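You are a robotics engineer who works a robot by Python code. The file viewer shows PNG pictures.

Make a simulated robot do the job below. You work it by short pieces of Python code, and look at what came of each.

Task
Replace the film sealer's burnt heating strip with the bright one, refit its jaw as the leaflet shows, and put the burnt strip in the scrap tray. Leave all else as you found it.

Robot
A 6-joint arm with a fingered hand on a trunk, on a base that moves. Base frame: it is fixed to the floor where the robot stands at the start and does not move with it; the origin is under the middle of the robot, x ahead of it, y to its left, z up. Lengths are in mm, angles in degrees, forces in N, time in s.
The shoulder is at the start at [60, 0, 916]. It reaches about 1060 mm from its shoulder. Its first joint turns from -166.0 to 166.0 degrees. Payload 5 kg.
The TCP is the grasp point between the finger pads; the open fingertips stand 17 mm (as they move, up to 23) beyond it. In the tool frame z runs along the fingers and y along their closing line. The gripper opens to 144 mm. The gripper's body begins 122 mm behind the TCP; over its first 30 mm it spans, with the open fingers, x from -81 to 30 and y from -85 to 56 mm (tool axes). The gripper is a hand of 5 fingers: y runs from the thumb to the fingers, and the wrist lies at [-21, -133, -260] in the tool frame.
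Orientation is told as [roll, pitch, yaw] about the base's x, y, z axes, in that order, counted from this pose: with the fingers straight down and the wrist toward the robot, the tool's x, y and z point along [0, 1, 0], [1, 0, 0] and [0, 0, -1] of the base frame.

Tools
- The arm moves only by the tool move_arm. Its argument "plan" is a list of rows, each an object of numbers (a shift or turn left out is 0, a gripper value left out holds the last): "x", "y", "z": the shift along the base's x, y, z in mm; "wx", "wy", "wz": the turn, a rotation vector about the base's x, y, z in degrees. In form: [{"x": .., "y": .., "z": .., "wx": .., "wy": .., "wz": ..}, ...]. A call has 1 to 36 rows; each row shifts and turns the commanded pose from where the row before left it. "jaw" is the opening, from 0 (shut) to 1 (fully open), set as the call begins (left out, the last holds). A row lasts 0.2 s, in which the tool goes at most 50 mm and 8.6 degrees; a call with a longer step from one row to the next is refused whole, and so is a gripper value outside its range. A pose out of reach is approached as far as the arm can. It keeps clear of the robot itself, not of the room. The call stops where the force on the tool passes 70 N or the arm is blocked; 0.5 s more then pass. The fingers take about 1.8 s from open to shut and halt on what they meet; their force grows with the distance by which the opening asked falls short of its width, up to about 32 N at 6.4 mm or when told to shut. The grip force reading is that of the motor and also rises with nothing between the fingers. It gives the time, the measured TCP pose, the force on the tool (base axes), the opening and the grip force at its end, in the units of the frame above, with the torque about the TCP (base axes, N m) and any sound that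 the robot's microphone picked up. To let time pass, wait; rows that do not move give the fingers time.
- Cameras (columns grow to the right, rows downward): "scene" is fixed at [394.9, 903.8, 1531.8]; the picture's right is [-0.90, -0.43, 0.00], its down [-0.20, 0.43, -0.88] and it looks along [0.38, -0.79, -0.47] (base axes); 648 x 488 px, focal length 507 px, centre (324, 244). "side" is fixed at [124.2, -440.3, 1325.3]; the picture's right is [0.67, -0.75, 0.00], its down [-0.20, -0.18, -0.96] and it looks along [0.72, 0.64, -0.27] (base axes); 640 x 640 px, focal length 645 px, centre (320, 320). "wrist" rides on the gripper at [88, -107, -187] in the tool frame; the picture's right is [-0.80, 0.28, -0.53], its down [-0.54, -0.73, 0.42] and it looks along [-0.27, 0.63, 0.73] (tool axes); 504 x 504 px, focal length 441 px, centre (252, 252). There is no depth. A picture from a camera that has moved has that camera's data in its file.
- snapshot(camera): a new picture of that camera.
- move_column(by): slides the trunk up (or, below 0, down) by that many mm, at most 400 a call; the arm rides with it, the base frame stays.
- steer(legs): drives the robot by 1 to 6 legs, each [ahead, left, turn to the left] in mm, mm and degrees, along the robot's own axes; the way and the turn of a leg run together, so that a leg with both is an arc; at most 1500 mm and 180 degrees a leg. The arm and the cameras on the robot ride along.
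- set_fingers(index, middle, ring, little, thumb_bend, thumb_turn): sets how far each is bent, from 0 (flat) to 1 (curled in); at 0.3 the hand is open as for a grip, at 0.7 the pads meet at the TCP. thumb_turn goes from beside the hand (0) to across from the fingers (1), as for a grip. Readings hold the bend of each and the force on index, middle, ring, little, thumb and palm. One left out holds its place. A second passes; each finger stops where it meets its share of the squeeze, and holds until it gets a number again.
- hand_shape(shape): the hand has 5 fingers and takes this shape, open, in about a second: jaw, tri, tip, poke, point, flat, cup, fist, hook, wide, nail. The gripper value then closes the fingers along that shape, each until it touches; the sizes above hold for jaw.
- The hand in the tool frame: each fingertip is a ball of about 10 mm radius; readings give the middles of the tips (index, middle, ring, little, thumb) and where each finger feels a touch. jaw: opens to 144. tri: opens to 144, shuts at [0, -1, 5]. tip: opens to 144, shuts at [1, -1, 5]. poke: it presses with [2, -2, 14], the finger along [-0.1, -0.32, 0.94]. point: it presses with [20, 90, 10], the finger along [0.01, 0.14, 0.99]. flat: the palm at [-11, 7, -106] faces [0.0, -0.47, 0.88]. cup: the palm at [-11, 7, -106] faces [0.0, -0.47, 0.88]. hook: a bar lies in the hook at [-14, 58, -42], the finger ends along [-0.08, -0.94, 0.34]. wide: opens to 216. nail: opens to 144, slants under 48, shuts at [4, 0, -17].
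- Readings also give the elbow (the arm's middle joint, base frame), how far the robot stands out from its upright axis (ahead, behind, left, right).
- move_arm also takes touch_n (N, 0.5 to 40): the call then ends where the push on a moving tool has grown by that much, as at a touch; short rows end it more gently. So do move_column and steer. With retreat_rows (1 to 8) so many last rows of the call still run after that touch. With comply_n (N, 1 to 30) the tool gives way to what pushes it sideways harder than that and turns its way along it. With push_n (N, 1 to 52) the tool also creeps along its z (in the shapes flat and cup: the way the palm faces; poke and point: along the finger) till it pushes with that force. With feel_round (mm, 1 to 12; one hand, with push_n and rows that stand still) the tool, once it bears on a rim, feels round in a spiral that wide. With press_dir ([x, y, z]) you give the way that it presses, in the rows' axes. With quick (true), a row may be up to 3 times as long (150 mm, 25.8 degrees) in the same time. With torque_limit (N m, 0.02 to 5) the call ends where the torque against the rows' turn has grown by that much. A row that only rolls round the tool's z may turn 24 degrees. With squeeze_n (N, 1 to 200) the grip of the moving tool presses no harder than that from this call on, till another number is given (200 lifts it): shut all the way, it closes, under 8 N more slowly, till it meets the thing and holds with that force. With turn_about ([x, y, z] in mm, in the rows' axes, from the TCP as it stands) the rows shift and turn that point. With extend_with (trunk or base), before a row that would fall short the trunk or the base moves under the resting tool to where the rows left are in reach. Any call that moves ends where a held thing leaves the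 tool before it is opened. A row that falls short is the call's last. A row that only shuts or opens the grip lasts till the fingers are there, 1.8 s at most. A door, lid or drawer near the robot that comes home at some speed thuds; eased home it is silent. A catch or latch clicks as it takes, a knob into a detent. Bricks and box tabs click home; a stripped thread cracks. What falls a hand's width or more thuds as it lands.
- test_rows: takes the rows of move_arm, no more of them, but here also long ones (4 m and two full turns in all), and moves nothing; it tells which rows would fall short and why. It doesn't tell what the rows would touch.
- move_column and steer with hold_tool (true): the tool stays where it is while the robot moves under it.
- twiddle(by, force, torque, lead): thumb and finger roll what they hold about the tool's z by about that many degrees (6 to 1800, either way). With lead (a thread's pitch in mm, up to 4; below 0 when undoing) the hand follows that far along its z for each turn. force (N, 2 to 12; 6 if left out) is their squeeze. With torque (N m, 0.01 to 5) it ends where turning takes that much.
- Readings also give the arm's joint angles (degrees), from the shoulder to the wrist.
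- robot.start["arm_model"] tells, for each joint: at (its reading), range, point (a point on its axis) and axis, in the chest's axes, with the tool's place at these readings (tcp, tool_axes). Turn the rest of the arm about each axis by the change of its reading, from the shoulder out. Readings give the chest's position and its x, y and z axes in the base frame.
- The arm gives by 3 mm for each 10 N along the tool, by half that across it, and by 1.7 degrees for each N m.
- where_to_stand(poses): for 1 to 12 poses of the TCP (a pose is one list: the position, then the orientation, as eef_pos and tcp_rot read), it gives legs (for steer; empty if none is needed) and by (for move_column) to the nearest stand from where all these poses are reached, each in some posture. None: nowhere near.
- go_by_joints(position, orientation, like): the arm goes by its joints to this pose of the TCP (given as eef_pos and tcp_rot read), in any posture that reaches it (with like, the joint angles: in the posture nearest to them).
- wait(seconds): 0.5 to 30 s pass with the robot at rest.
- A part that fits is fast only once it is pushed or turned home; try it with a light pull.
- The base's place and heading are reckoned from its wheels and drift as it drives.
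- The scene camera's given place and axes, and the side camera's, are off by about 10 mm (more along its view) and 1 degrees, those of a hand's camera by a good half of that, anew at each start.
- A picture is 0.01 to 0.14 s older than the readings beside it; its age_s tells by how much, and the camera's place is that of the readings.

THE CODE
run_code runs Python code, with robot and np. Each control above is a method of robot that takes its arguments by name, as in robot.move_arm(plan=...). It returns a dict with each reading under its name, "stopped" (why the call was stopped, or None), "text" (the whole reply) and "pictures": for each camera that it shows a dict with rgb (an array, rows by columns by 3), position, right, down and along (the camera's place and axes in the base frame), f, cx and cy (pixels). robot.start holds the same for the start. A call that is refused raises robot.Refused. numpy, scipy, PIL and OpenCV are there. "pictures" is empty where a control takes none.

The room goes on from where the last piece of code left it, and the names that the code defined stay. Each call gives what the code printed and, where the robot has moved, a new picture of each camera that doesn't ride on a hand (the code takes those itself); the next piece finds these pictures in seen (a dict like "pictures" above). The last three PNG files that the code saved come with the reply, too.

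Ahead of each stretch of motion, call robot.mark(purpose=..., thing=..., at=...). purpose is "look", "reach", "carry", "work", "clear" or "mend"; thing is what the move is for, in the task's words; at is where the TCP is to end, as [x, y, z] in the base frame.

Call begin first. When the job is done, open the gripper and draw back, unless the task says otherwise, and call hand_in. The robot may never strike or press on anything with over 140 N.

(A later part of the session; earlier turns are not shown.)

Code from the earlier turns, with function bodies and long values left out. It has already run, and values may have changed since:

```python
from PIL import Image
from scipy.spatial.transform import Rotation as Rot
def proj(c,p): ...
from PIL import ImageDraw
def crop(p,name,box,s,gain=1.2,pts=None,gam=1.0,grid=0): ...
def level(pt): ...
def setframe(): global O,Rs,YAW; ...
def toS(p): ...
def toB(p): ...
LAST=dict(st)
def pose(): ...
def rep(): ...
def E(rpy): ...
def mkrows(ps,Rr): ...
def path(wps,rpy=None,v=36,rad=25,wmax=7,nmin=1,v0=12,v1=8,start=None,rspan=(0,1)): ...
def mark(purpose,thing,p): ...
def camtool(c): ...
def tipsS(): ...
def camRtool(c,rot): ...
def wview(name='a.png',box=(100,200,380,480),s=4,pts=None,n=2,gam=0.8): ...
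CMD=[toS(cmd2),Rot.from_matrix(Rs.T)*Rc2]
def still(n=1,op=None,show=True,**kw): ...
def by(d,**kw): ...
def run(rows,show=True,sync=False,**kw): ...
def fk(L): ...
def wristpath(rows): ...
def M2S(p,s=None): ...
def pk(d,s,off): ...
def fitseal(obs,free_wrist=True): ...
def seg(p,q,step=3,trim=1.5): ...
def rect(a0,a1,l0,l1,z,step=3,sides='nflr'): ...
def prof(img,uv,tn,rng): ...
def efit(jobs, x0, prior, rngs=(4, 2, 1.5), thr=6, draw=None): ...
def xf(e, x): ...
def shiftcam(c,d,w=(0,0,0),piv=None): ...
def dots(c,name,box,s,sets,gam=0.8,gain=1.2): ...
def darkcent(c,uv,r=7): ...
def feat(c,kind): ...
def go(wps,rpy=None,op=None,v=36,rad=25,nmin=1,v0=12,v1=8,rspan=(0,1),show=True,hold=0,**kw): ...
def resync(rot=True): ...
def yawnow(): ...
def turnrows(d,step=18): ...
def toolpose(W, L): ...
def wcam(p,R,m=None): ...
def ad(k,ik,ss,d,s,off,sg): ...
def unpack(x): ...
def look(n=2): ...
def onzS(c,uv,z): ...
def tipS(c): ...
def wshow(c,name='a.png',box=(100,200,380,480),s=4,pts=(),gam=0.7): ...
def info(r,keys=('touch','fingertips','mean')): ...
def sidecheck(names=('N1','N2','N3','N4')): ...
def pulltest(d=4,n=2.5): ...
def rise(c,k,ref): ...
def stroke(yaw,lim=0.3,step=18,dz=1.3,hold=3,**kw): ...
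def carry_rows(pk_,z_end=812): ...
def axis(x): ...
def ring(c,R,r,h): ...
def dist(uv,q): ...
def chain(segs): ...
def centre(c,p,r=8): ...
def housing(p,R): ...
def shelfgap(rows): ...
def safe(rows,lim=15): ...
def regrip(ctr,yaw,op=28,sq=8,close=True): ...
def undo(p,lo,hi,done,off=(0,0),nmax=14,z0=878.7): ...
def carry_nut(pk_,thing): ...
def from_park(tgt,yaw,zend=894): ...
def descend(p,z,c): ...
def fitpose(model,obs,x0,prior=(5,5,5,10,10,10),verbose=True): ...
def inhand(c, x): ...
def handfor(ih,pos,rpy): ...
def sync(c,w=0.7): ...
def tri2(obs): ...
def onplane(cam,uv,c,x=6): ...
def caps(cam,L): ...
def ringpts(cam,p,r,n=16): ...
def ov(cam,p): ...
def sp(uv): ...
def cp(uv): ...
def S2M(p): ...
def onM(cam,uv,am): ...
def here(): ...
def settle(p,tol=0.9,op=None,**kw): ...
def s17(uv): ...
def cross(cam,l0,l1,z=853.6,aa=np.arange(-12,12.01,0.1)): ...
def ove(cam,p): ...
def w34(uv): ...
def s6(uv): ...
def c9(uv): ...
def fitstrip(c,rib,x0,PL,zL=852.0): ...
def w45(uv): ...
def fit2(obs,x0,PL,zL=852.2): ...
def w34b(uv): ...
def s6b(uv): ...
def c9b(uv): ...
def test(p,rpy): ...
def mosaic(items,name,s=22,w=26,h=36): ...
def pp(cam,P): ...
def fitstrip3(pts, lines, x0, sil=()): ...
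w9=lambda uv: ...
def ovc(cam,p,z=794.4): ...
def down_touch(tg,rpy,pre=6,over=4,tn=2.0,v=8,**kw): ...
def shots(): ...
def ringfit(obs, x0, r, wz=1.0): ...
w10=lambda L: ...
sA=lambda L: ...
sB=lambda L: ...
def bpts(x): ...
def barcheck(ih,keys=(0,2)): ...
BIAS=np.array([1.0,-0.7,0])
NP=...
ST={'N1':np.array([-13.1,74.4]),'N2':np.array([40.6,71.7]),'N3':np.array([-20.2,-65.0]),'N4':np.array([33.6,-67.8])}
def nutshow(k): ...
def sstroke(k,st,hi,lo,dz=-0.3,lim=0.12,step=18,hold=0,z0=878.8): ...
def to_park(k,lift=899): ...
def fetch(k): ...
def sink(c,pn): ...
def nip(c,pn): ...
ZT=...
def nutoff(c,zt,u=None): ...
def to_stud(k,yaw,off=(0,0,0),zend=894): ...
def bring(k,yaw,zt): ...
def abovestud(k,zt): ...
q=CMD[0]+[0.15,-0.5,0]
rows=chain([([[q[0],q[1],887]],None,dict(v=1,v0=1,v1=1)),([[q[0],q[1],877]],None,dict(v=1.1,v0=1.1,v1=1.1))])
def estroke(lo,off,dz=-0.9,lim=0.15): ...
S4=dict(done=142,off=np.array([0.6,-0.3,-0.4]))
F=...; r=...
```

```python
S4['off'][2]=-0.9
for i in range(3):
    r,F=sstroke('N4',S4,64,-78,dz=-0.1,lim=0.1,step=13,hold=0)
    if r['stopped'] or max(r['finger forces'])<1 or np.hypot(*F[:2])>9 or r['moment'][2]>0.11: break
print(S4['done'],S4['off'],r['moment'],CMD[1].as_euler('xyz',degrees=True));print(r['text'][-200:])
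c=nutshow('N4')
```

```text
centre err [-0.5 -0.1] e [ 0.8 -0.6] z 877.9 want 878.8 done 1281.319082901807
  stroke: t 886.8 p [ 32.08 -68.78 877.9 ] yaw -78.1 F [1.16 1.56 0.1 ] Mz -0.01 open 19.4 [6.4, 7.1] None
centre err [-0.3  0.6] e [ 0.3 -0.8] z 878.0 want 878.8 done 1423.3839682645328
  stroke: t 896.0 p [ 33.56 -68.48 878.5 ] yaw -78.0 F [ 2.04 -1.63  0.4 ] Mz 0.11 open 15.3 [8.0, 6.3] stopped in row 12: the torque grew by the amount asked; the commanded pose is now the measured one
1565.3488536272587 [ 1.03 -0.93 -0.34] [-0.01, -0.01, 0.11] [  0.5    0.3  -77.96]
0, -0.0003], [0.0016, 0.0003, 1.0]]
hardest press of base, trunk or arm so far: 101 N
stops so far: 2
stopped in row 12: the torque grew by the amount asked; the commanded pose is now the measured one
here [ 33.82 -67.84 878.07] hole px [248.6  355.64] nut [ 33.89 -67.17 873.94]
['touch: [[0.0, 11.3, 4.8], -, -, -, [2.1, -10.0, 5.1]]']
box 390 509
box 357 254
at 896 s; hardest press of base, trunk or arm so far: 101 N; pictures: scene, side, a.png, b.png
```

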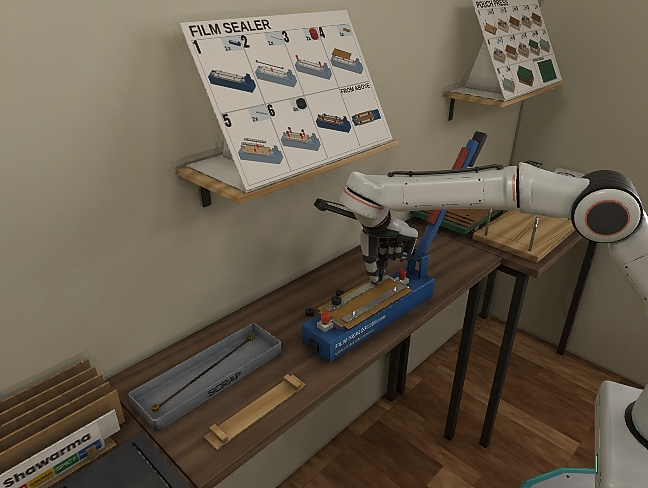

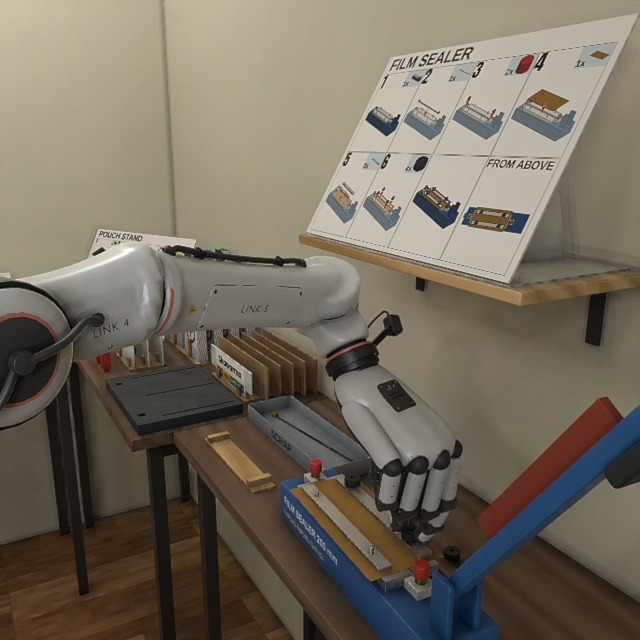

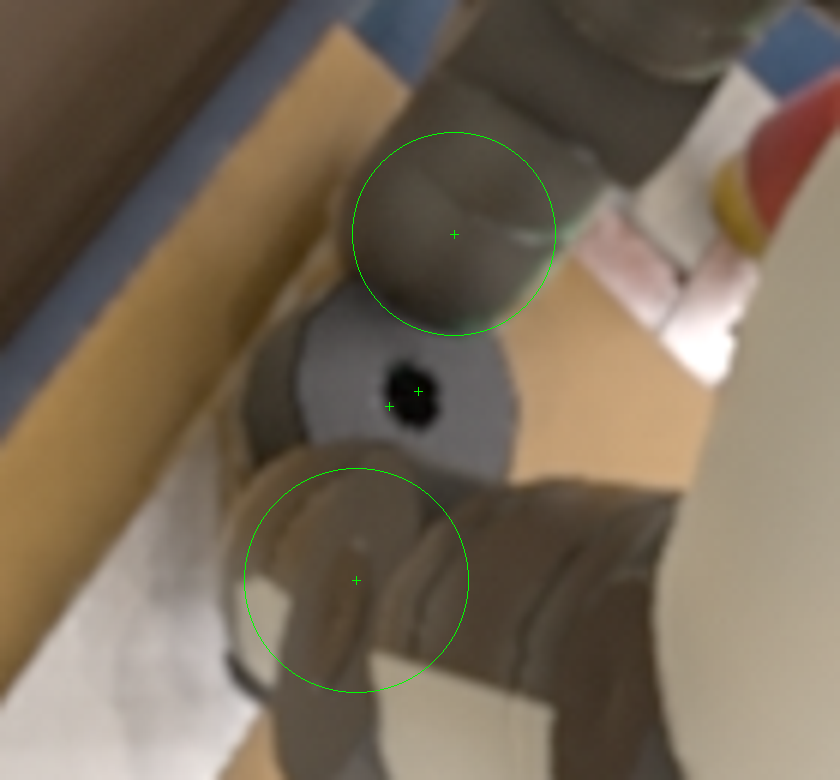

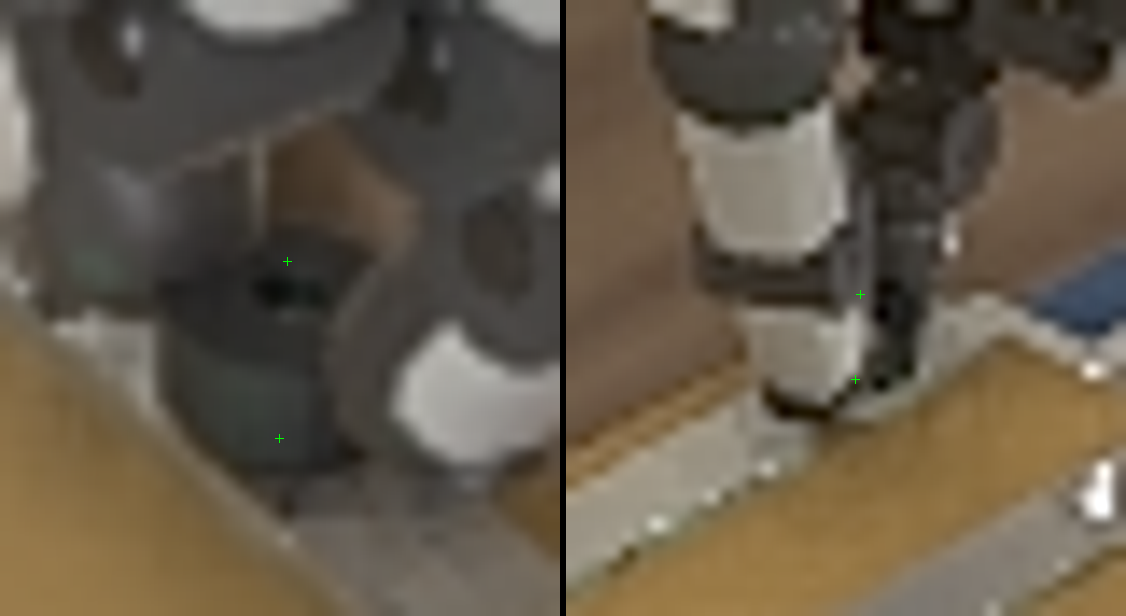

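```python
def nipup(k,off,y0=-40,d=24):
    p=np.r_[ST[k],873.65]
    c=regrip(np.array([p[0]+off[0],p[1]+off[1],878.7+off[2]]),y0)
    print(centre(c,p))
    c0=look(3)
    r=run(safe([dict(wz=-4.)]*(d//4)),torque_limit=0.12)
    c=look(3)
    a=crop(c0,None,(205,315,290,395),7,gam=0.6);b=crop(c,None,(205,315,290,395),7,gam=0.6)
    M=Image.new('RGB',(a.width*2,a.height));M.paste(a,(0,0));M.paste(b,(a.width,0));M.save('a.png');return r
r=nipup('N4',(0.6,-0.5,-0.3))
```

```text
(array([ 34.54, -67.21, 878.07]), array([-1.3, -0.5,  0. ]))
t 900.5 S [ 35.61 -67.99 878.5 ] rpy [  0.3   -0.1  -64.26] F [ 2.76 -0.96  1.6 ] M [ 0.01 -0.01  0.07] open 15.8 grip 8.2 ff [8.0, 0.1, 0.0, 0.1, 5.7, 0.0] STOP: None
   cmd [ 34.1 -68.3 878.4] [  0.   0. -64.]
at 901 s; hardest press of base, trunk or arm so far: 101 N; pictures: scene, side, a.png
```

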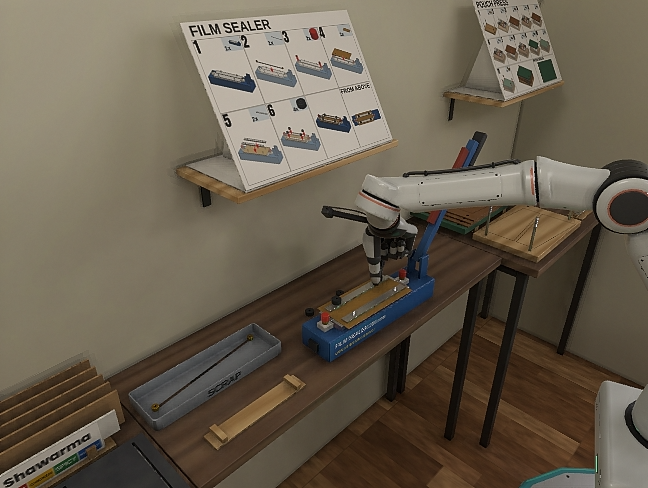

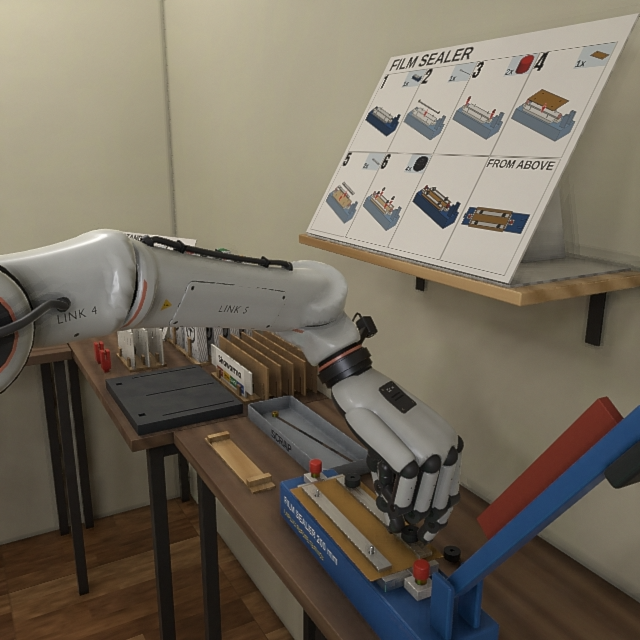

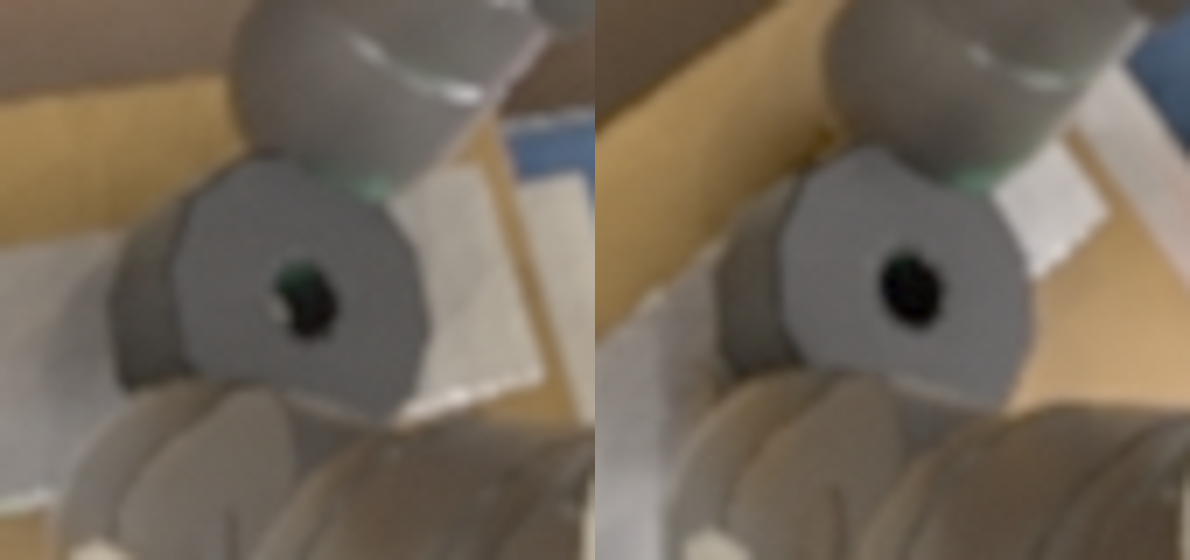

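```python
from scipy.ndimage import map_coordinates
M=np.asarray(Image.open('a.png').convert('RGB'),float);Wd=M.shape[1]//2
c=look(3)
def rect(img,ctrpx,yawrel,name=None,R=15,n=600):
    # top face seen straight on, in axes that are turned by yawrel from the present hand's (so: fixed to the bench)
    q=onzS(c,np.array(ctrpx)/7+[205,315],873.65)
    g=np.linspace(-R,R,n);X,Y=np.meshgrid(g,g);Rz=E((0,0,yawrel))
    P=Rz.apply(np.stack([-Y.ravel(),-X.ravel(),0*X.ravel()],1))+q
    B=np.array([toB(p) for p in P[[0,n-1,n*(n-1),n*n-1]]]);uv=(np.array([proj(c,b) for b in B])-[205,315])*7
    import cv2
    H=cv2.getPerspectiveTransform(np.float32([[0,0],[n-1,0],[0,n-1],[n-1,n-1]]),np.float32(uv-0.5))
    return cv2.warpPerspective(img.astype(np.float32),H,(n,n),flags=cv2.INTER_CUBIC|cv2.WARP_INVERSE_MAP)
A=rect(M[:,:Wd],(305,300),-24);B=rect(M[:,Wd:],(912-Wd,290),0)
im=Image.fromarray(np.clip((np.hstack([A,B])-30)*1.8,0,255).astype(np.uint8));d=ImageDraw.Draw(im)
for o in (0,600):
    for t in range(0,360,30): d.line([o+300+225*np.cos(np.radians(t)),300+225*np.sin(np.radians(t)),o+300+250*np.cos(np.radians(t)),300+250*np.sin(np.radians(t))],fill=(0,255,0))
im.save('b.png')
```

```text
at 901 s; hardest press of base, trunk or arm so far: 101 N; pictures: b.png
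```

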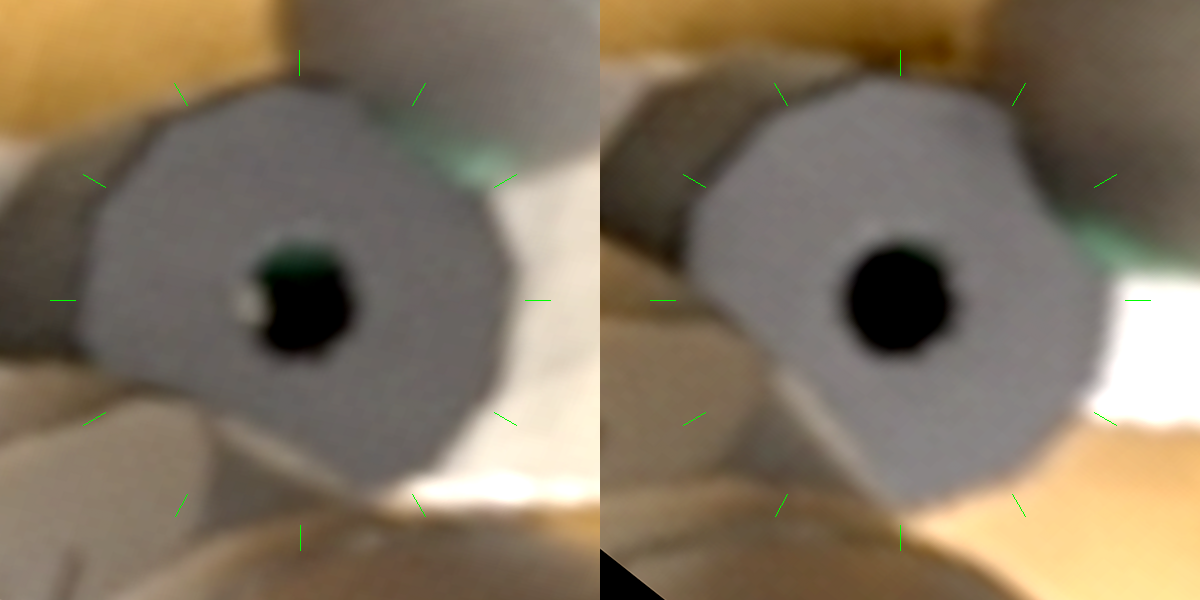

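```python
NP['N3']=np.array([128.8,-40.2,794.7])
def to_park(k,lift=899):
    p=CMD[0].copy();t=NP[k]+BIAS*0.7
    mid=[max(58,p[0]+22),p[1]+0.5*(t[1]-p[1]),lift+1]
    wps=[[122,t[1]+0.12*(p[1]-t[1]),lift-2]]+([[135,t[1],846],[t[0],t[1],823]] if t[0]>140 else [[t[0],t[1],858]])+[[t[0],t[1],815]]
    y=yawnow()
    return [dict(x=0)]*2+chain([([[p[0],p[1],lift],mid],[0,0,0.25*y],dict(v0=8,v1=40,wmax=8.3,rad=7,rspan=(0.12,1))),(wps,[0,0,0],dict(v0=24,v1=6,v=28,rad=18,wmax=8.3,rspan=(0,0.3)))])
rows=to_park('N3');print(len(rows),shelfgap(rows).round(0))
c,pn=fetch('N3')
```

```text
20 [65. 65. 65. 64. 73. 86. 90. 90. 88. 85. 81. 69. 53. 34. 33. 43. 52. 60. 65. 68.]
t 905.7 S [130.95 -40.23 815.3 ] rpy [ 0.1   0.   -0.16] F [ 0.35 -0.41  0.2 ] M [ 0.01  0.01 -0.02] open 30.6 grip 0.1 ff [0.1, 0.0, 0.0, 0.0, 0.0, 0.1] STOP: None
   cmd [129.5  -40.69 815.  ] [0. 0. 0.]
[131.06 -39.89 815.29] nut at [130.45 -39.52 794.7 ] tcp-nut [ 0.71 -0.04 20.58]
at 906 s; hardest press of base, trunk or arm so far: 101 N; pictures: scene, side, a.png
```

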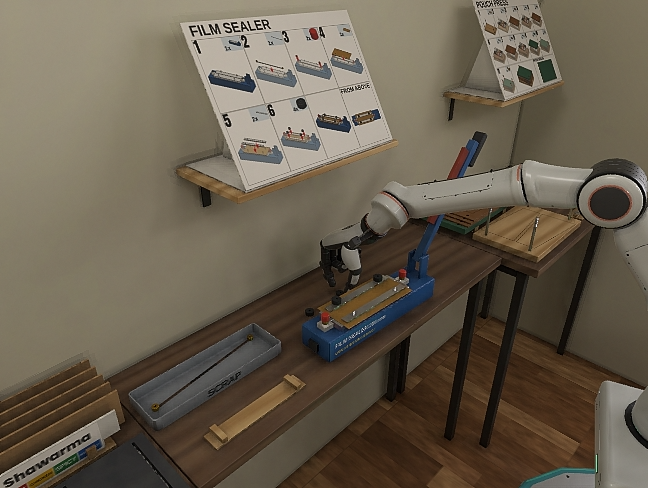

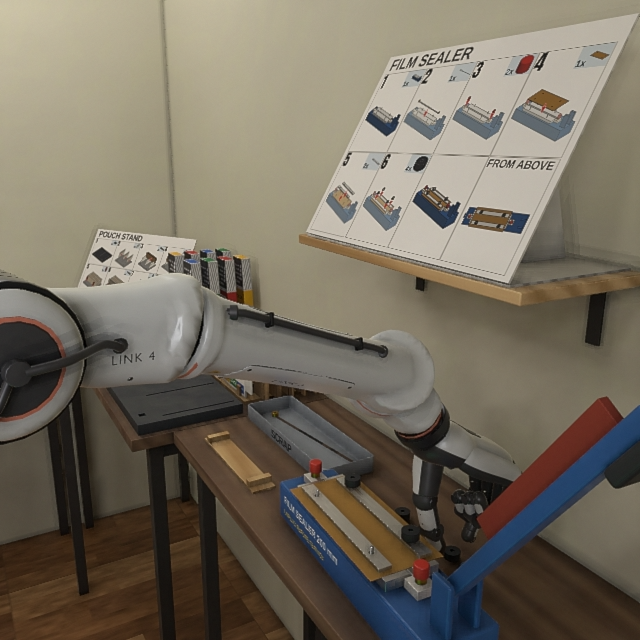

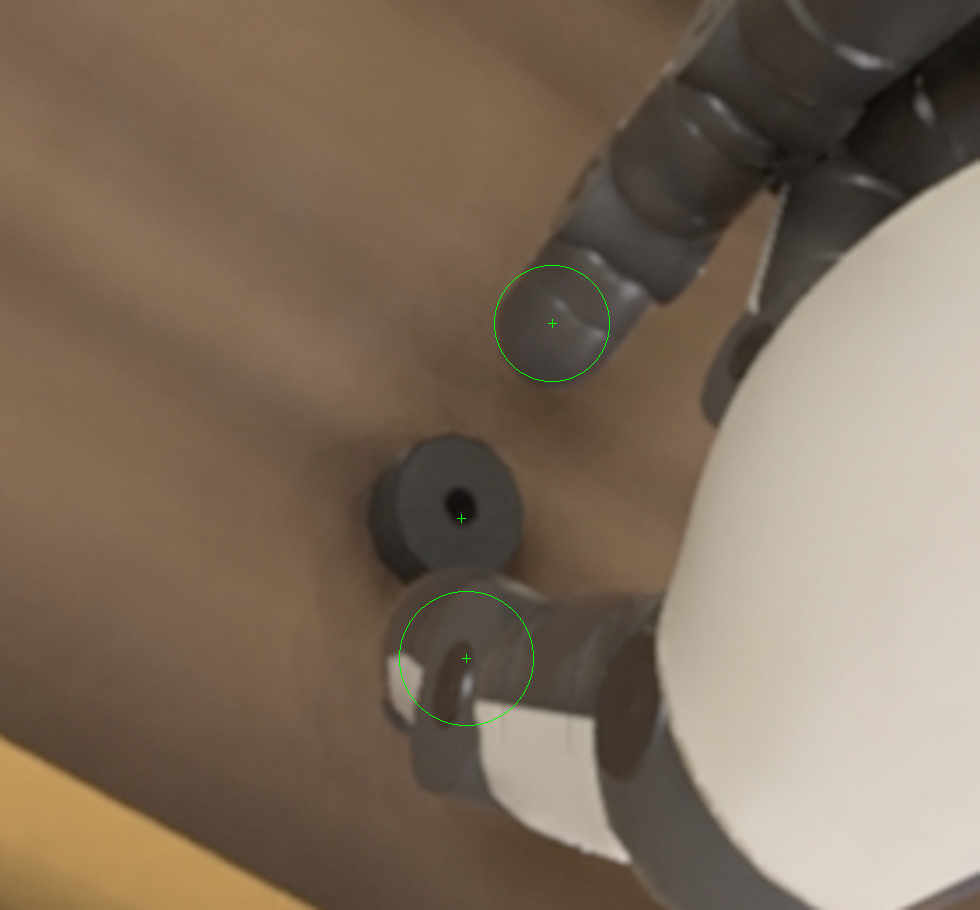

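```python
r=go([[130.4,-39.9,808],[130.4,-39.9,798.7]],v=5,v0=4,v1=2,rad=2,touch_n=2)
c=look(2);t,e=centre(c,pn);d=t-pn;print(here(),'tcp-nut',d)
if np.abs(d[:2]).max()<1.6 and here()[2]<799.8: ZT=nip(c,pn)
else: wshow(c,'a.png',(100,220,380,480),3.5,pts=[pn])
```

```text
t 907.1 S [132.5  -40.12 799.  ] rpy [ 0.1   0.   -0.16] F [0.63 0.   0.5 ] M [ 0.01 -0.04 -0.03] open 30.6 grip 0.0 ff [0.0, 0.0, 0.0, 0.0, 0.0, 0.0] STOP: None
   cmd [130.4 -39.9 798.7] [0. 0. 0.]
[131.85 -39.69 799.19] tcp-nut [1.71 0.54 4.69]
at 907 s; hardest press of base, trunk or arm so far: 101 N; pictures: scene, side, a.png
```

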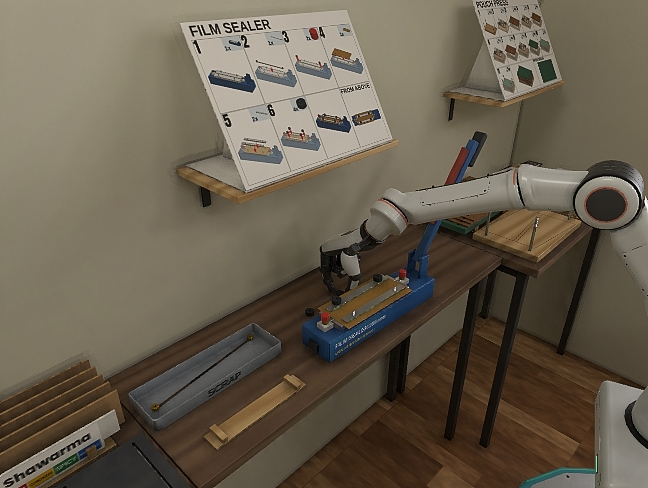

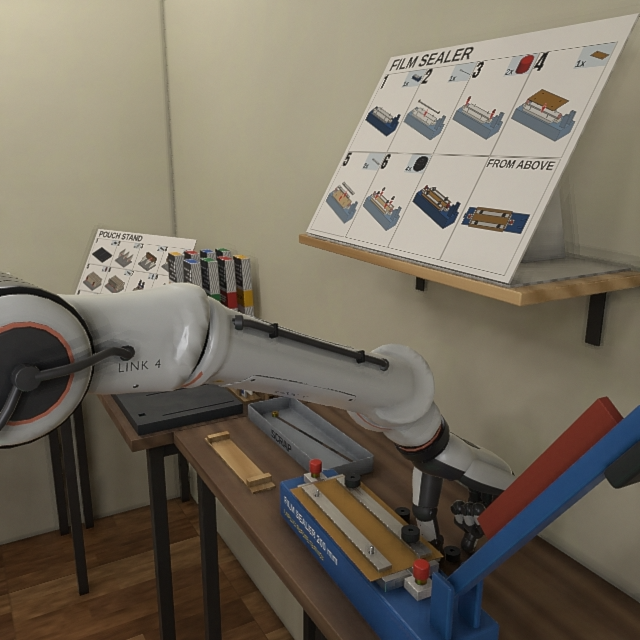

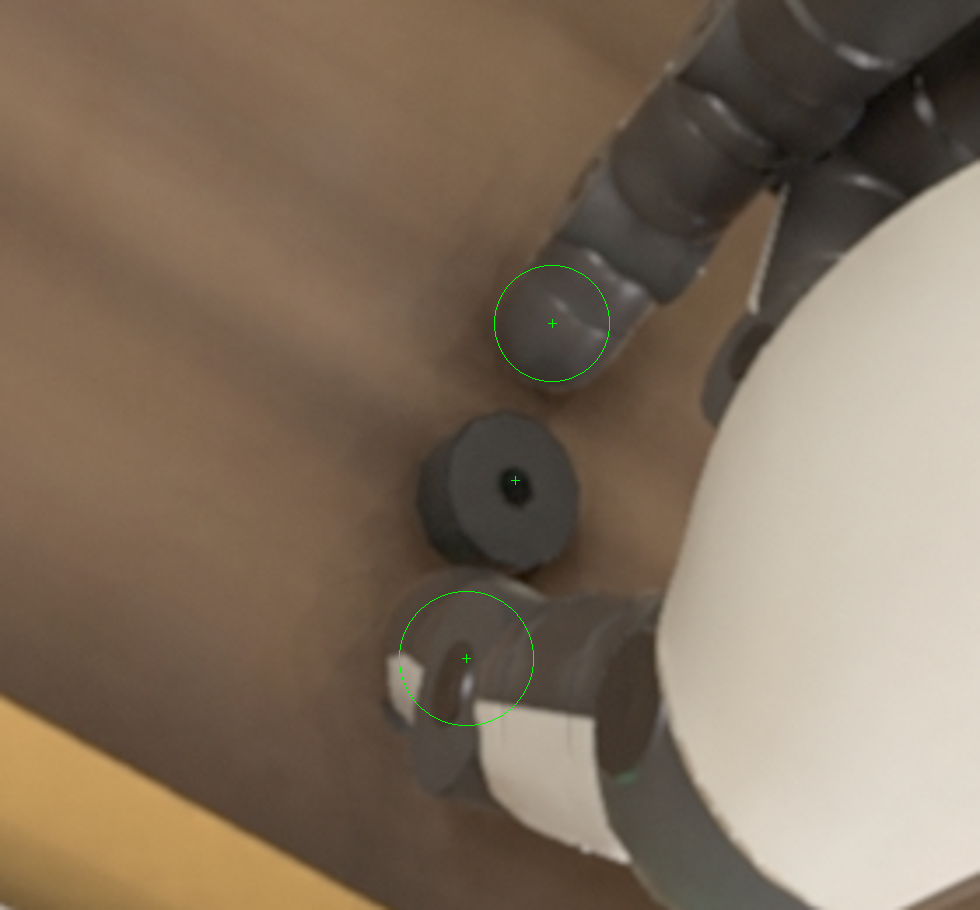

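```python
def nip(c,pn,sh=None):
    rows=[dict(x=0)] if sh is None else mkrows([CMD[0],CMD[0]+sh],[CMD[1]]*2)+[dict(x=0)]*2
    r=run(rows,jaw=0.0,squeeze_n=6)
    c=look(2);u0=darkcent(c,(248,355),8);zt=0.5*(c['tcp'][2]+pose()[0][2])-794.7
    print('hole px',u0,c['tcp'],onzS(c,u0,794.7),'top below tcp',zt);print([l for l in LAST['text'].split('\n') if 'touch:' in l])
    wshow(c,'a.png',(180,280,320,430),6);return zt
ZT=nip(c,pn,np.array([-1.1,-0.3,-0.2]))
```

```text
t 908.2 S [130.35 -39.69 797.8 ] rpy [ 0.1   0.   -0.16] F [-0.6   0.22 -0.5 ] M [-0.03 -0.01  0.03] open 16.3 grip 5.8 ff [6.1, 0.0, 0.1, 0.0, 6.1, 0.0] STOP: None
   cmd [129.3 -40.2 798.5] [0. 0. 0.]
hole px [247.03 358.41] [129.94 -39.66 797.62] [127.69 -39.16 794.7 ] top below tcp 3.010006002739715
['touch: [[-0.5, 9.1, 5.6], -, -, -, [0.8, -12.0, 3.2]]']
at 908 s; hardest press of base, trunk or arm so far: 101 N; pictures: scene, side, a.png
```

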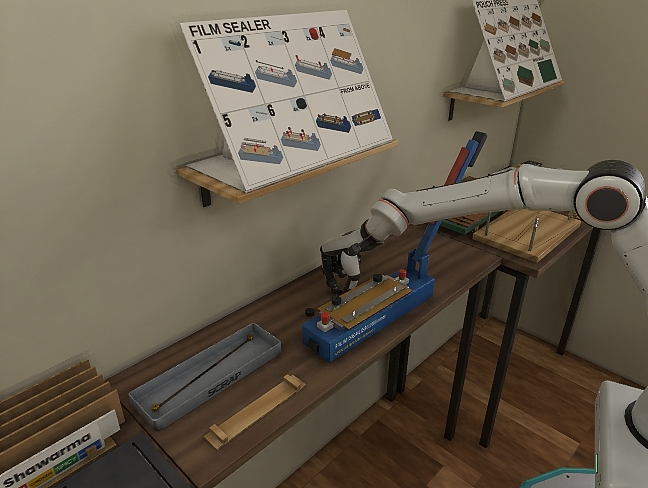

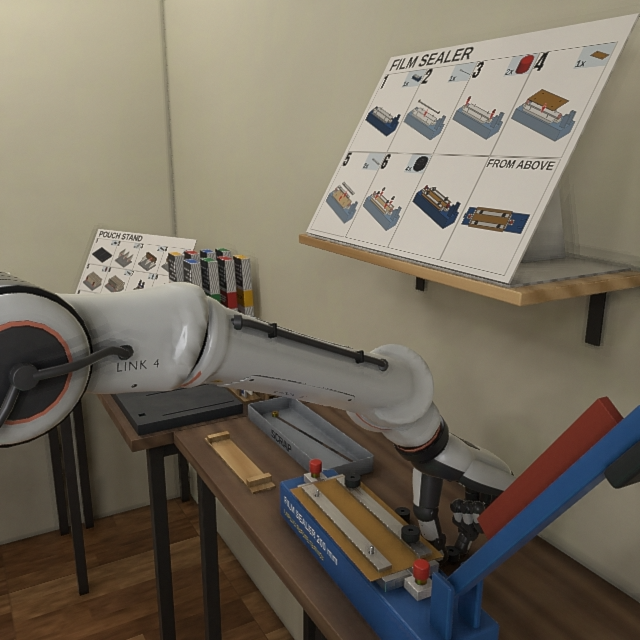

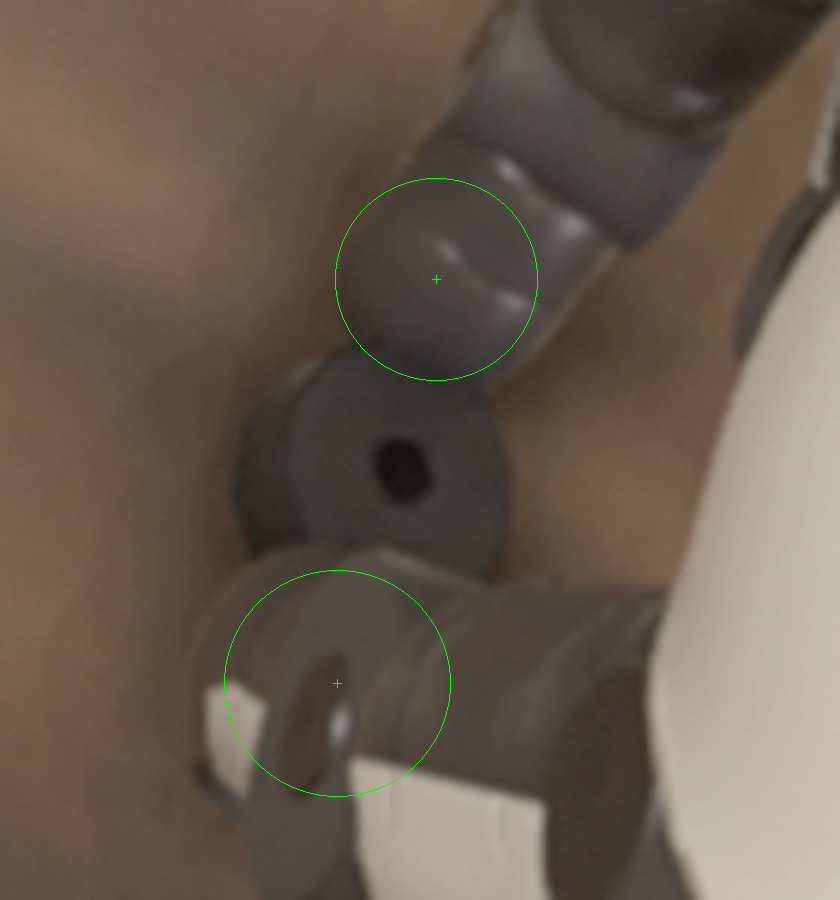

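```python
ST['N3']=np.array([-20.3,-65.2])
c,nt,off=bring('N3',84,ZT)
```

```text
off [-2.21  0.44 -3.01]
20 [75. 68. 59. 49. 37. 28. 35. 40. 45. 49. 51. 51. 50. 49. 46. 43. 40. 37. 35. 35.]
t 912.7 S [-18.66 -63.15 893.  ] rpy [ 0.4   0.   83.84] F [-0.03 -0.85 -0.1 ] M [0.   0.   0.02] open 14.2 grip 8.3 ff [8.0, 0.0, 0.1, 0.0, 8.0, 0.0] STOP: None
   cmd [-19.23 -63.33 894.  ] [ 0.  0. 84.]
['touch: [[2.1, 10.4, 5.6], -, -, -, [1.0, -10.0, 3.5]]']
px [246.74 356.98] off [-1.6   0.84 -3.02] nut [-19.28 -64.19 890.12] err [1.02 1.01] cam-only [-18.88 -63.72 890.25]
box 351 519
box 375 262
at 913 s; hardest press of base, trunk or arm so far: 101 N; pictures: scene, side, a.png, b.png
```

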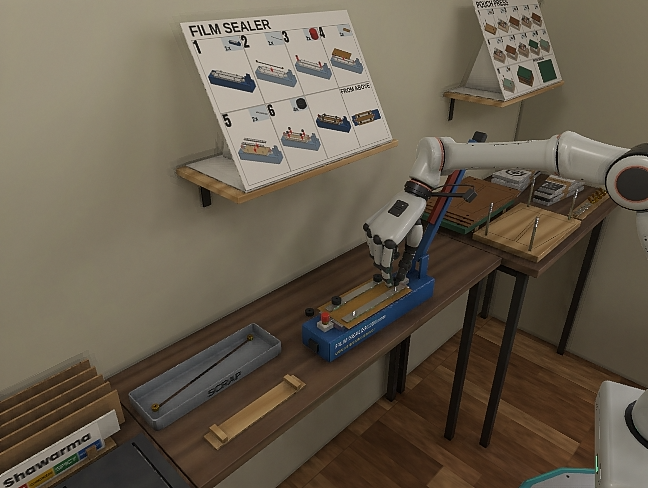

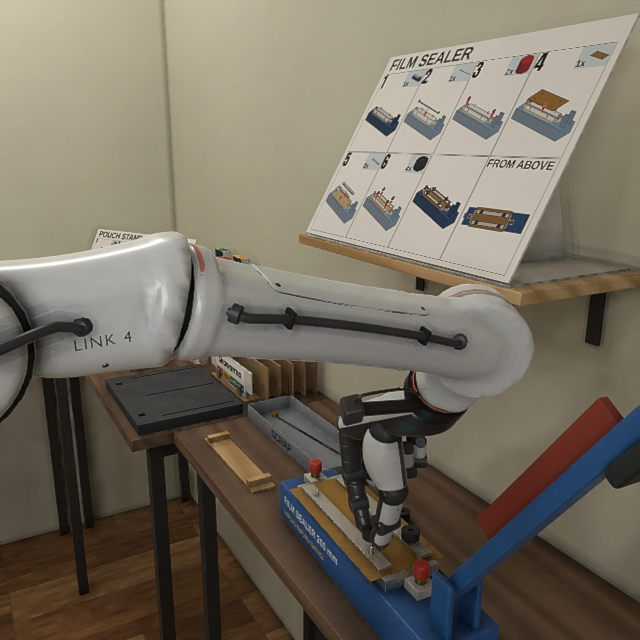

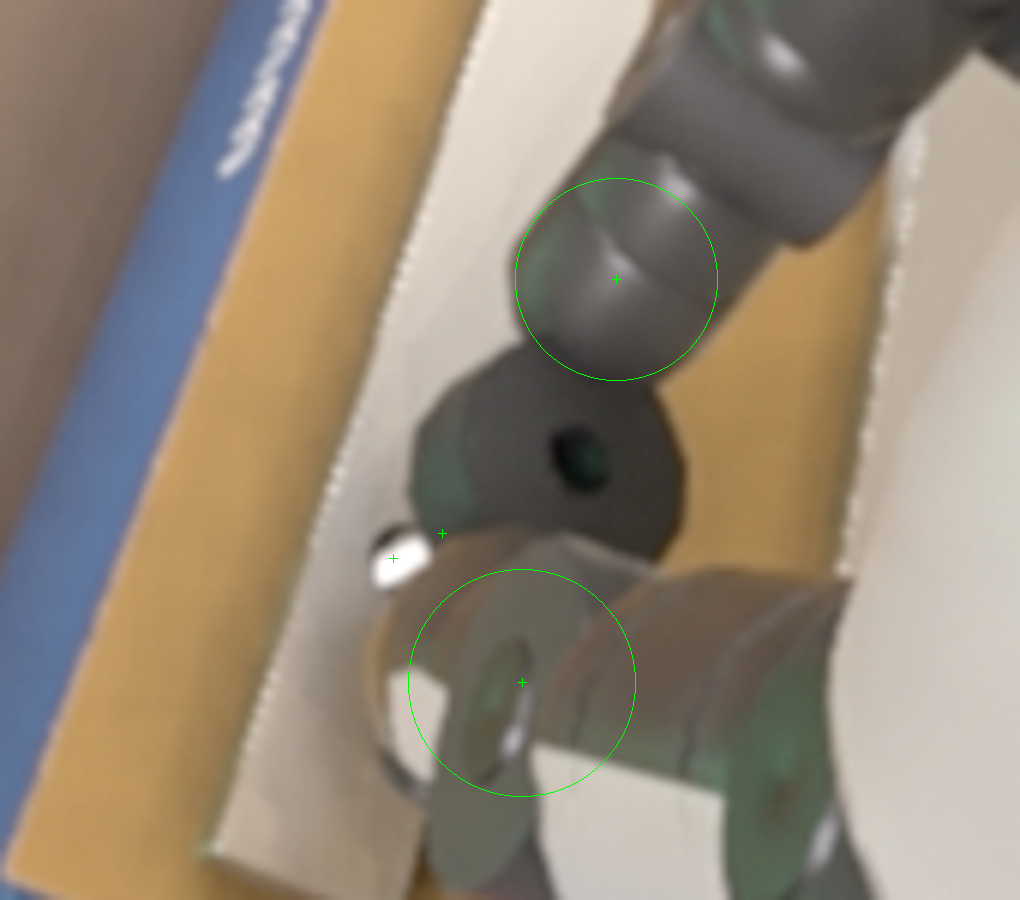

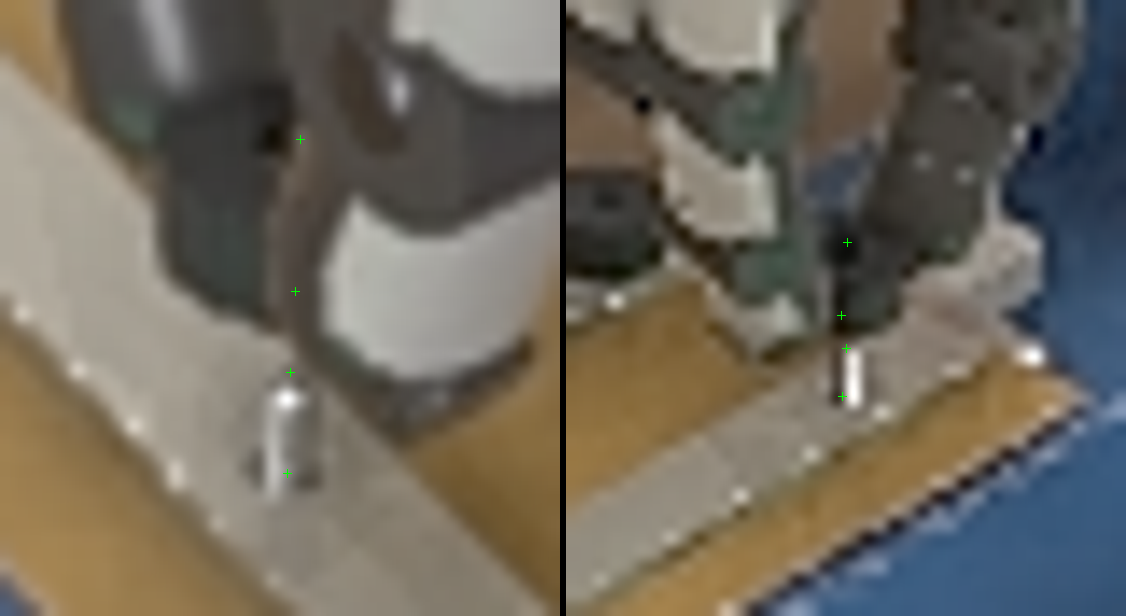

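```python
q=CMD[0]+[-0.7,-0.7,0]
r=go([[q[0],q[1],888.3]],v=2.5,v0=2,v1=1.2,touch_n=2.5)
c,nt,off=abovestud('N3',ZT)
```

```text
t 913.7 S [-18.84 -64.17 888.  ] rpy [ 0.4   0.1  83.84] F [-0.29  0.22  0.1 ] M [0.01 0.   0.  ] open 14.7 grip 7.8 ff [8.1, 0.1, 0.0, 0.0, 8.3, 0.0] STOP: None
   cmd [-19.93 -64.03 888.3 ] [ 0.  0. 84.]
['touch: [[1.1, 9.0, 6.4], -, -, -, [2.2, -12.4, 5.4]]']
px [245.59 358.6 ] off [-2.7   1.16 -3.02] nut [-20.51 -66.36 885.1 ] err [-0.21 -1.16] cam-only [-20.71 -66.01 885.22]
box 351 519
box 375 262
at 914 s; hardest press of base, trunk or arm so far: 101 N; pictures: scene, side, a.png, b.png
```

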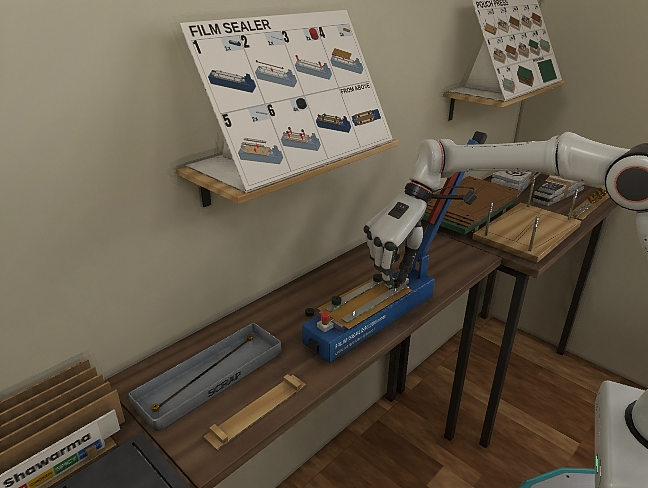

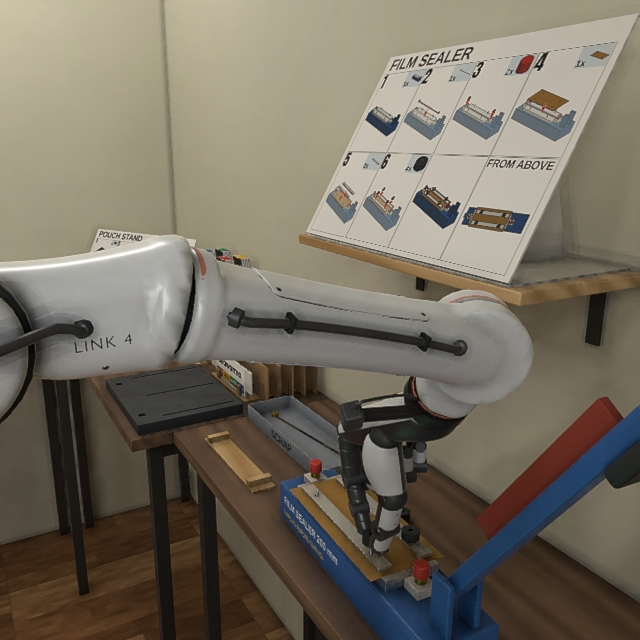

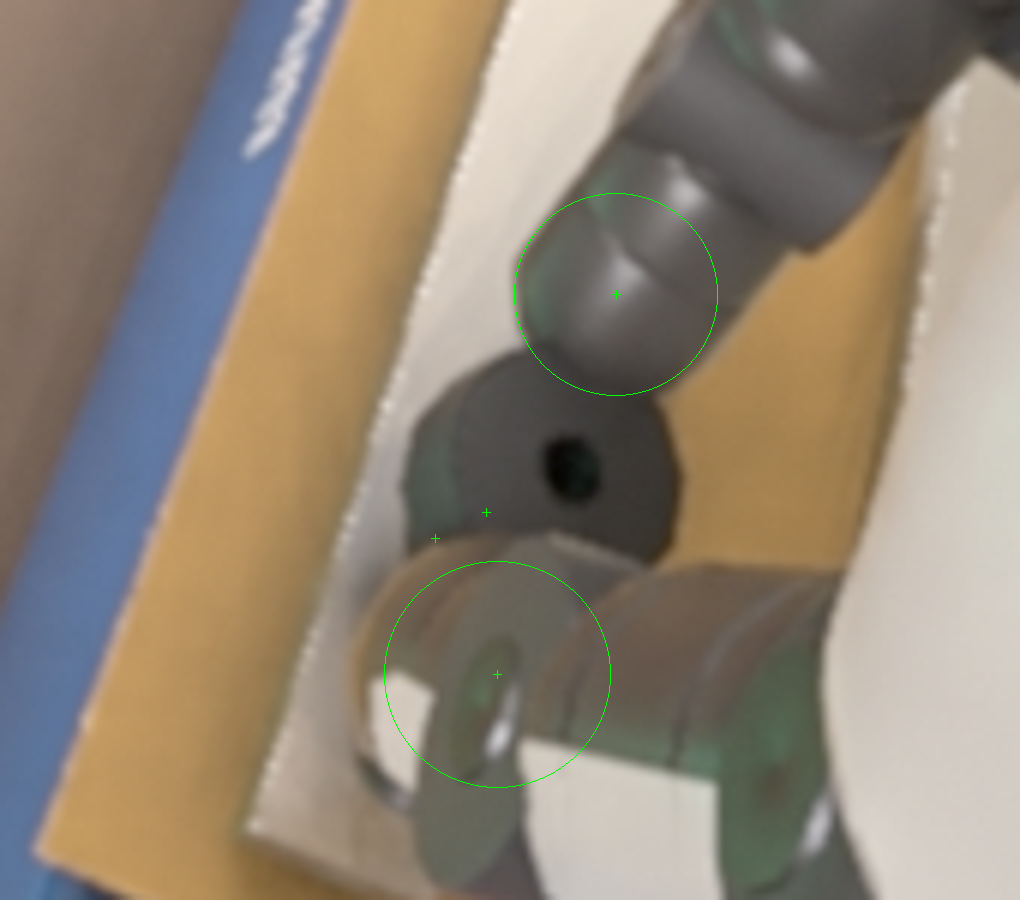

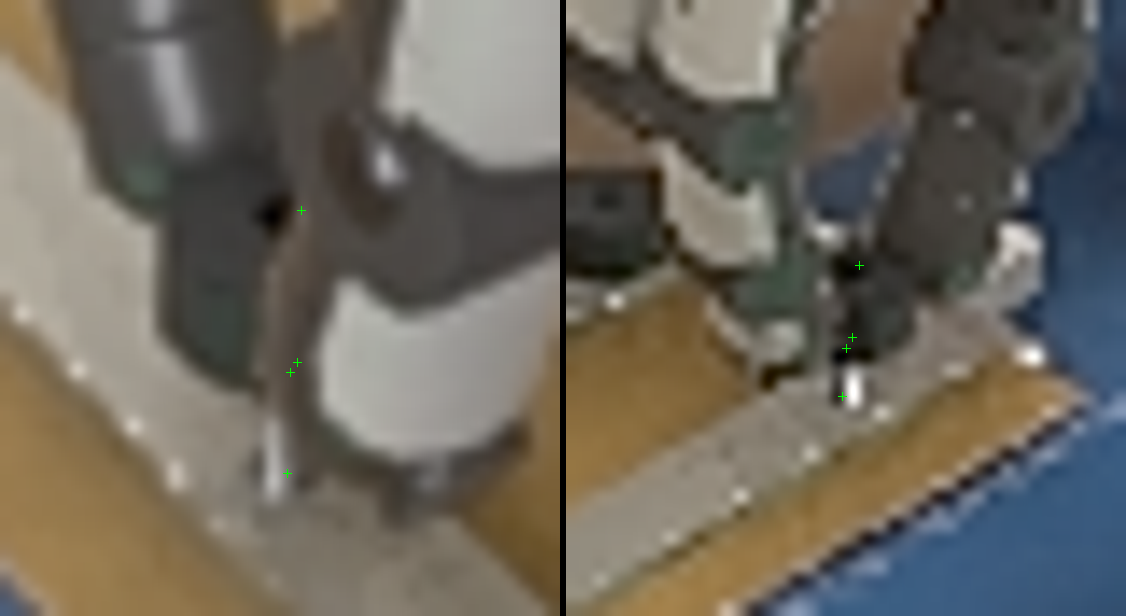

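```python
q=CMD[0]+[0.25,0.7,0]
rows=chain([([[q[0],q[1],887.6]],None,dict(v=1,v0=1,v1=1)),([[q[0],q[1],877]],None,dict(v=1.1,v0=1.1,v1=1.1))])
r=run(safe(rows),touch_n=3)
c,nt,off=abovestud('N3',ZT)
```

```text
t 915.5 S [-18.27 -63.97 885.7 ] rpy [ 0.4   0.1  83.84] F [-0.19  0.25  1.1 ] M [ 0.01 -0.04  0.01] open 14.8 grip 7.7 ff [8.4, 0.1, 0.0, 0.1, 8.6, 0.0] STOP: stopped in row 6: the force on the tool changed by as much as was asked; the commanded pose now lies on the row's line, as far along as the tool got
   cmd [-19.68 -63.33 885.7 ] [ 0.  0. 84.]
['touch: [[1.2, 8.9, 6.2], -, -, -, [0.5, -12.1, 5.0]]']
px [246.24 358.6 ] off [-2.51  0.82 -3.02] nut [-19.48 -65.96 882.79] err [ 0.82 -0.76] cam-only [-19.57 -65.54 882.9 ]
box 351 519
box 375 262
at 916 s; hardest press of base, trunk or arm so far: 101 N; pictures: scene, side, a.png, b.png
```

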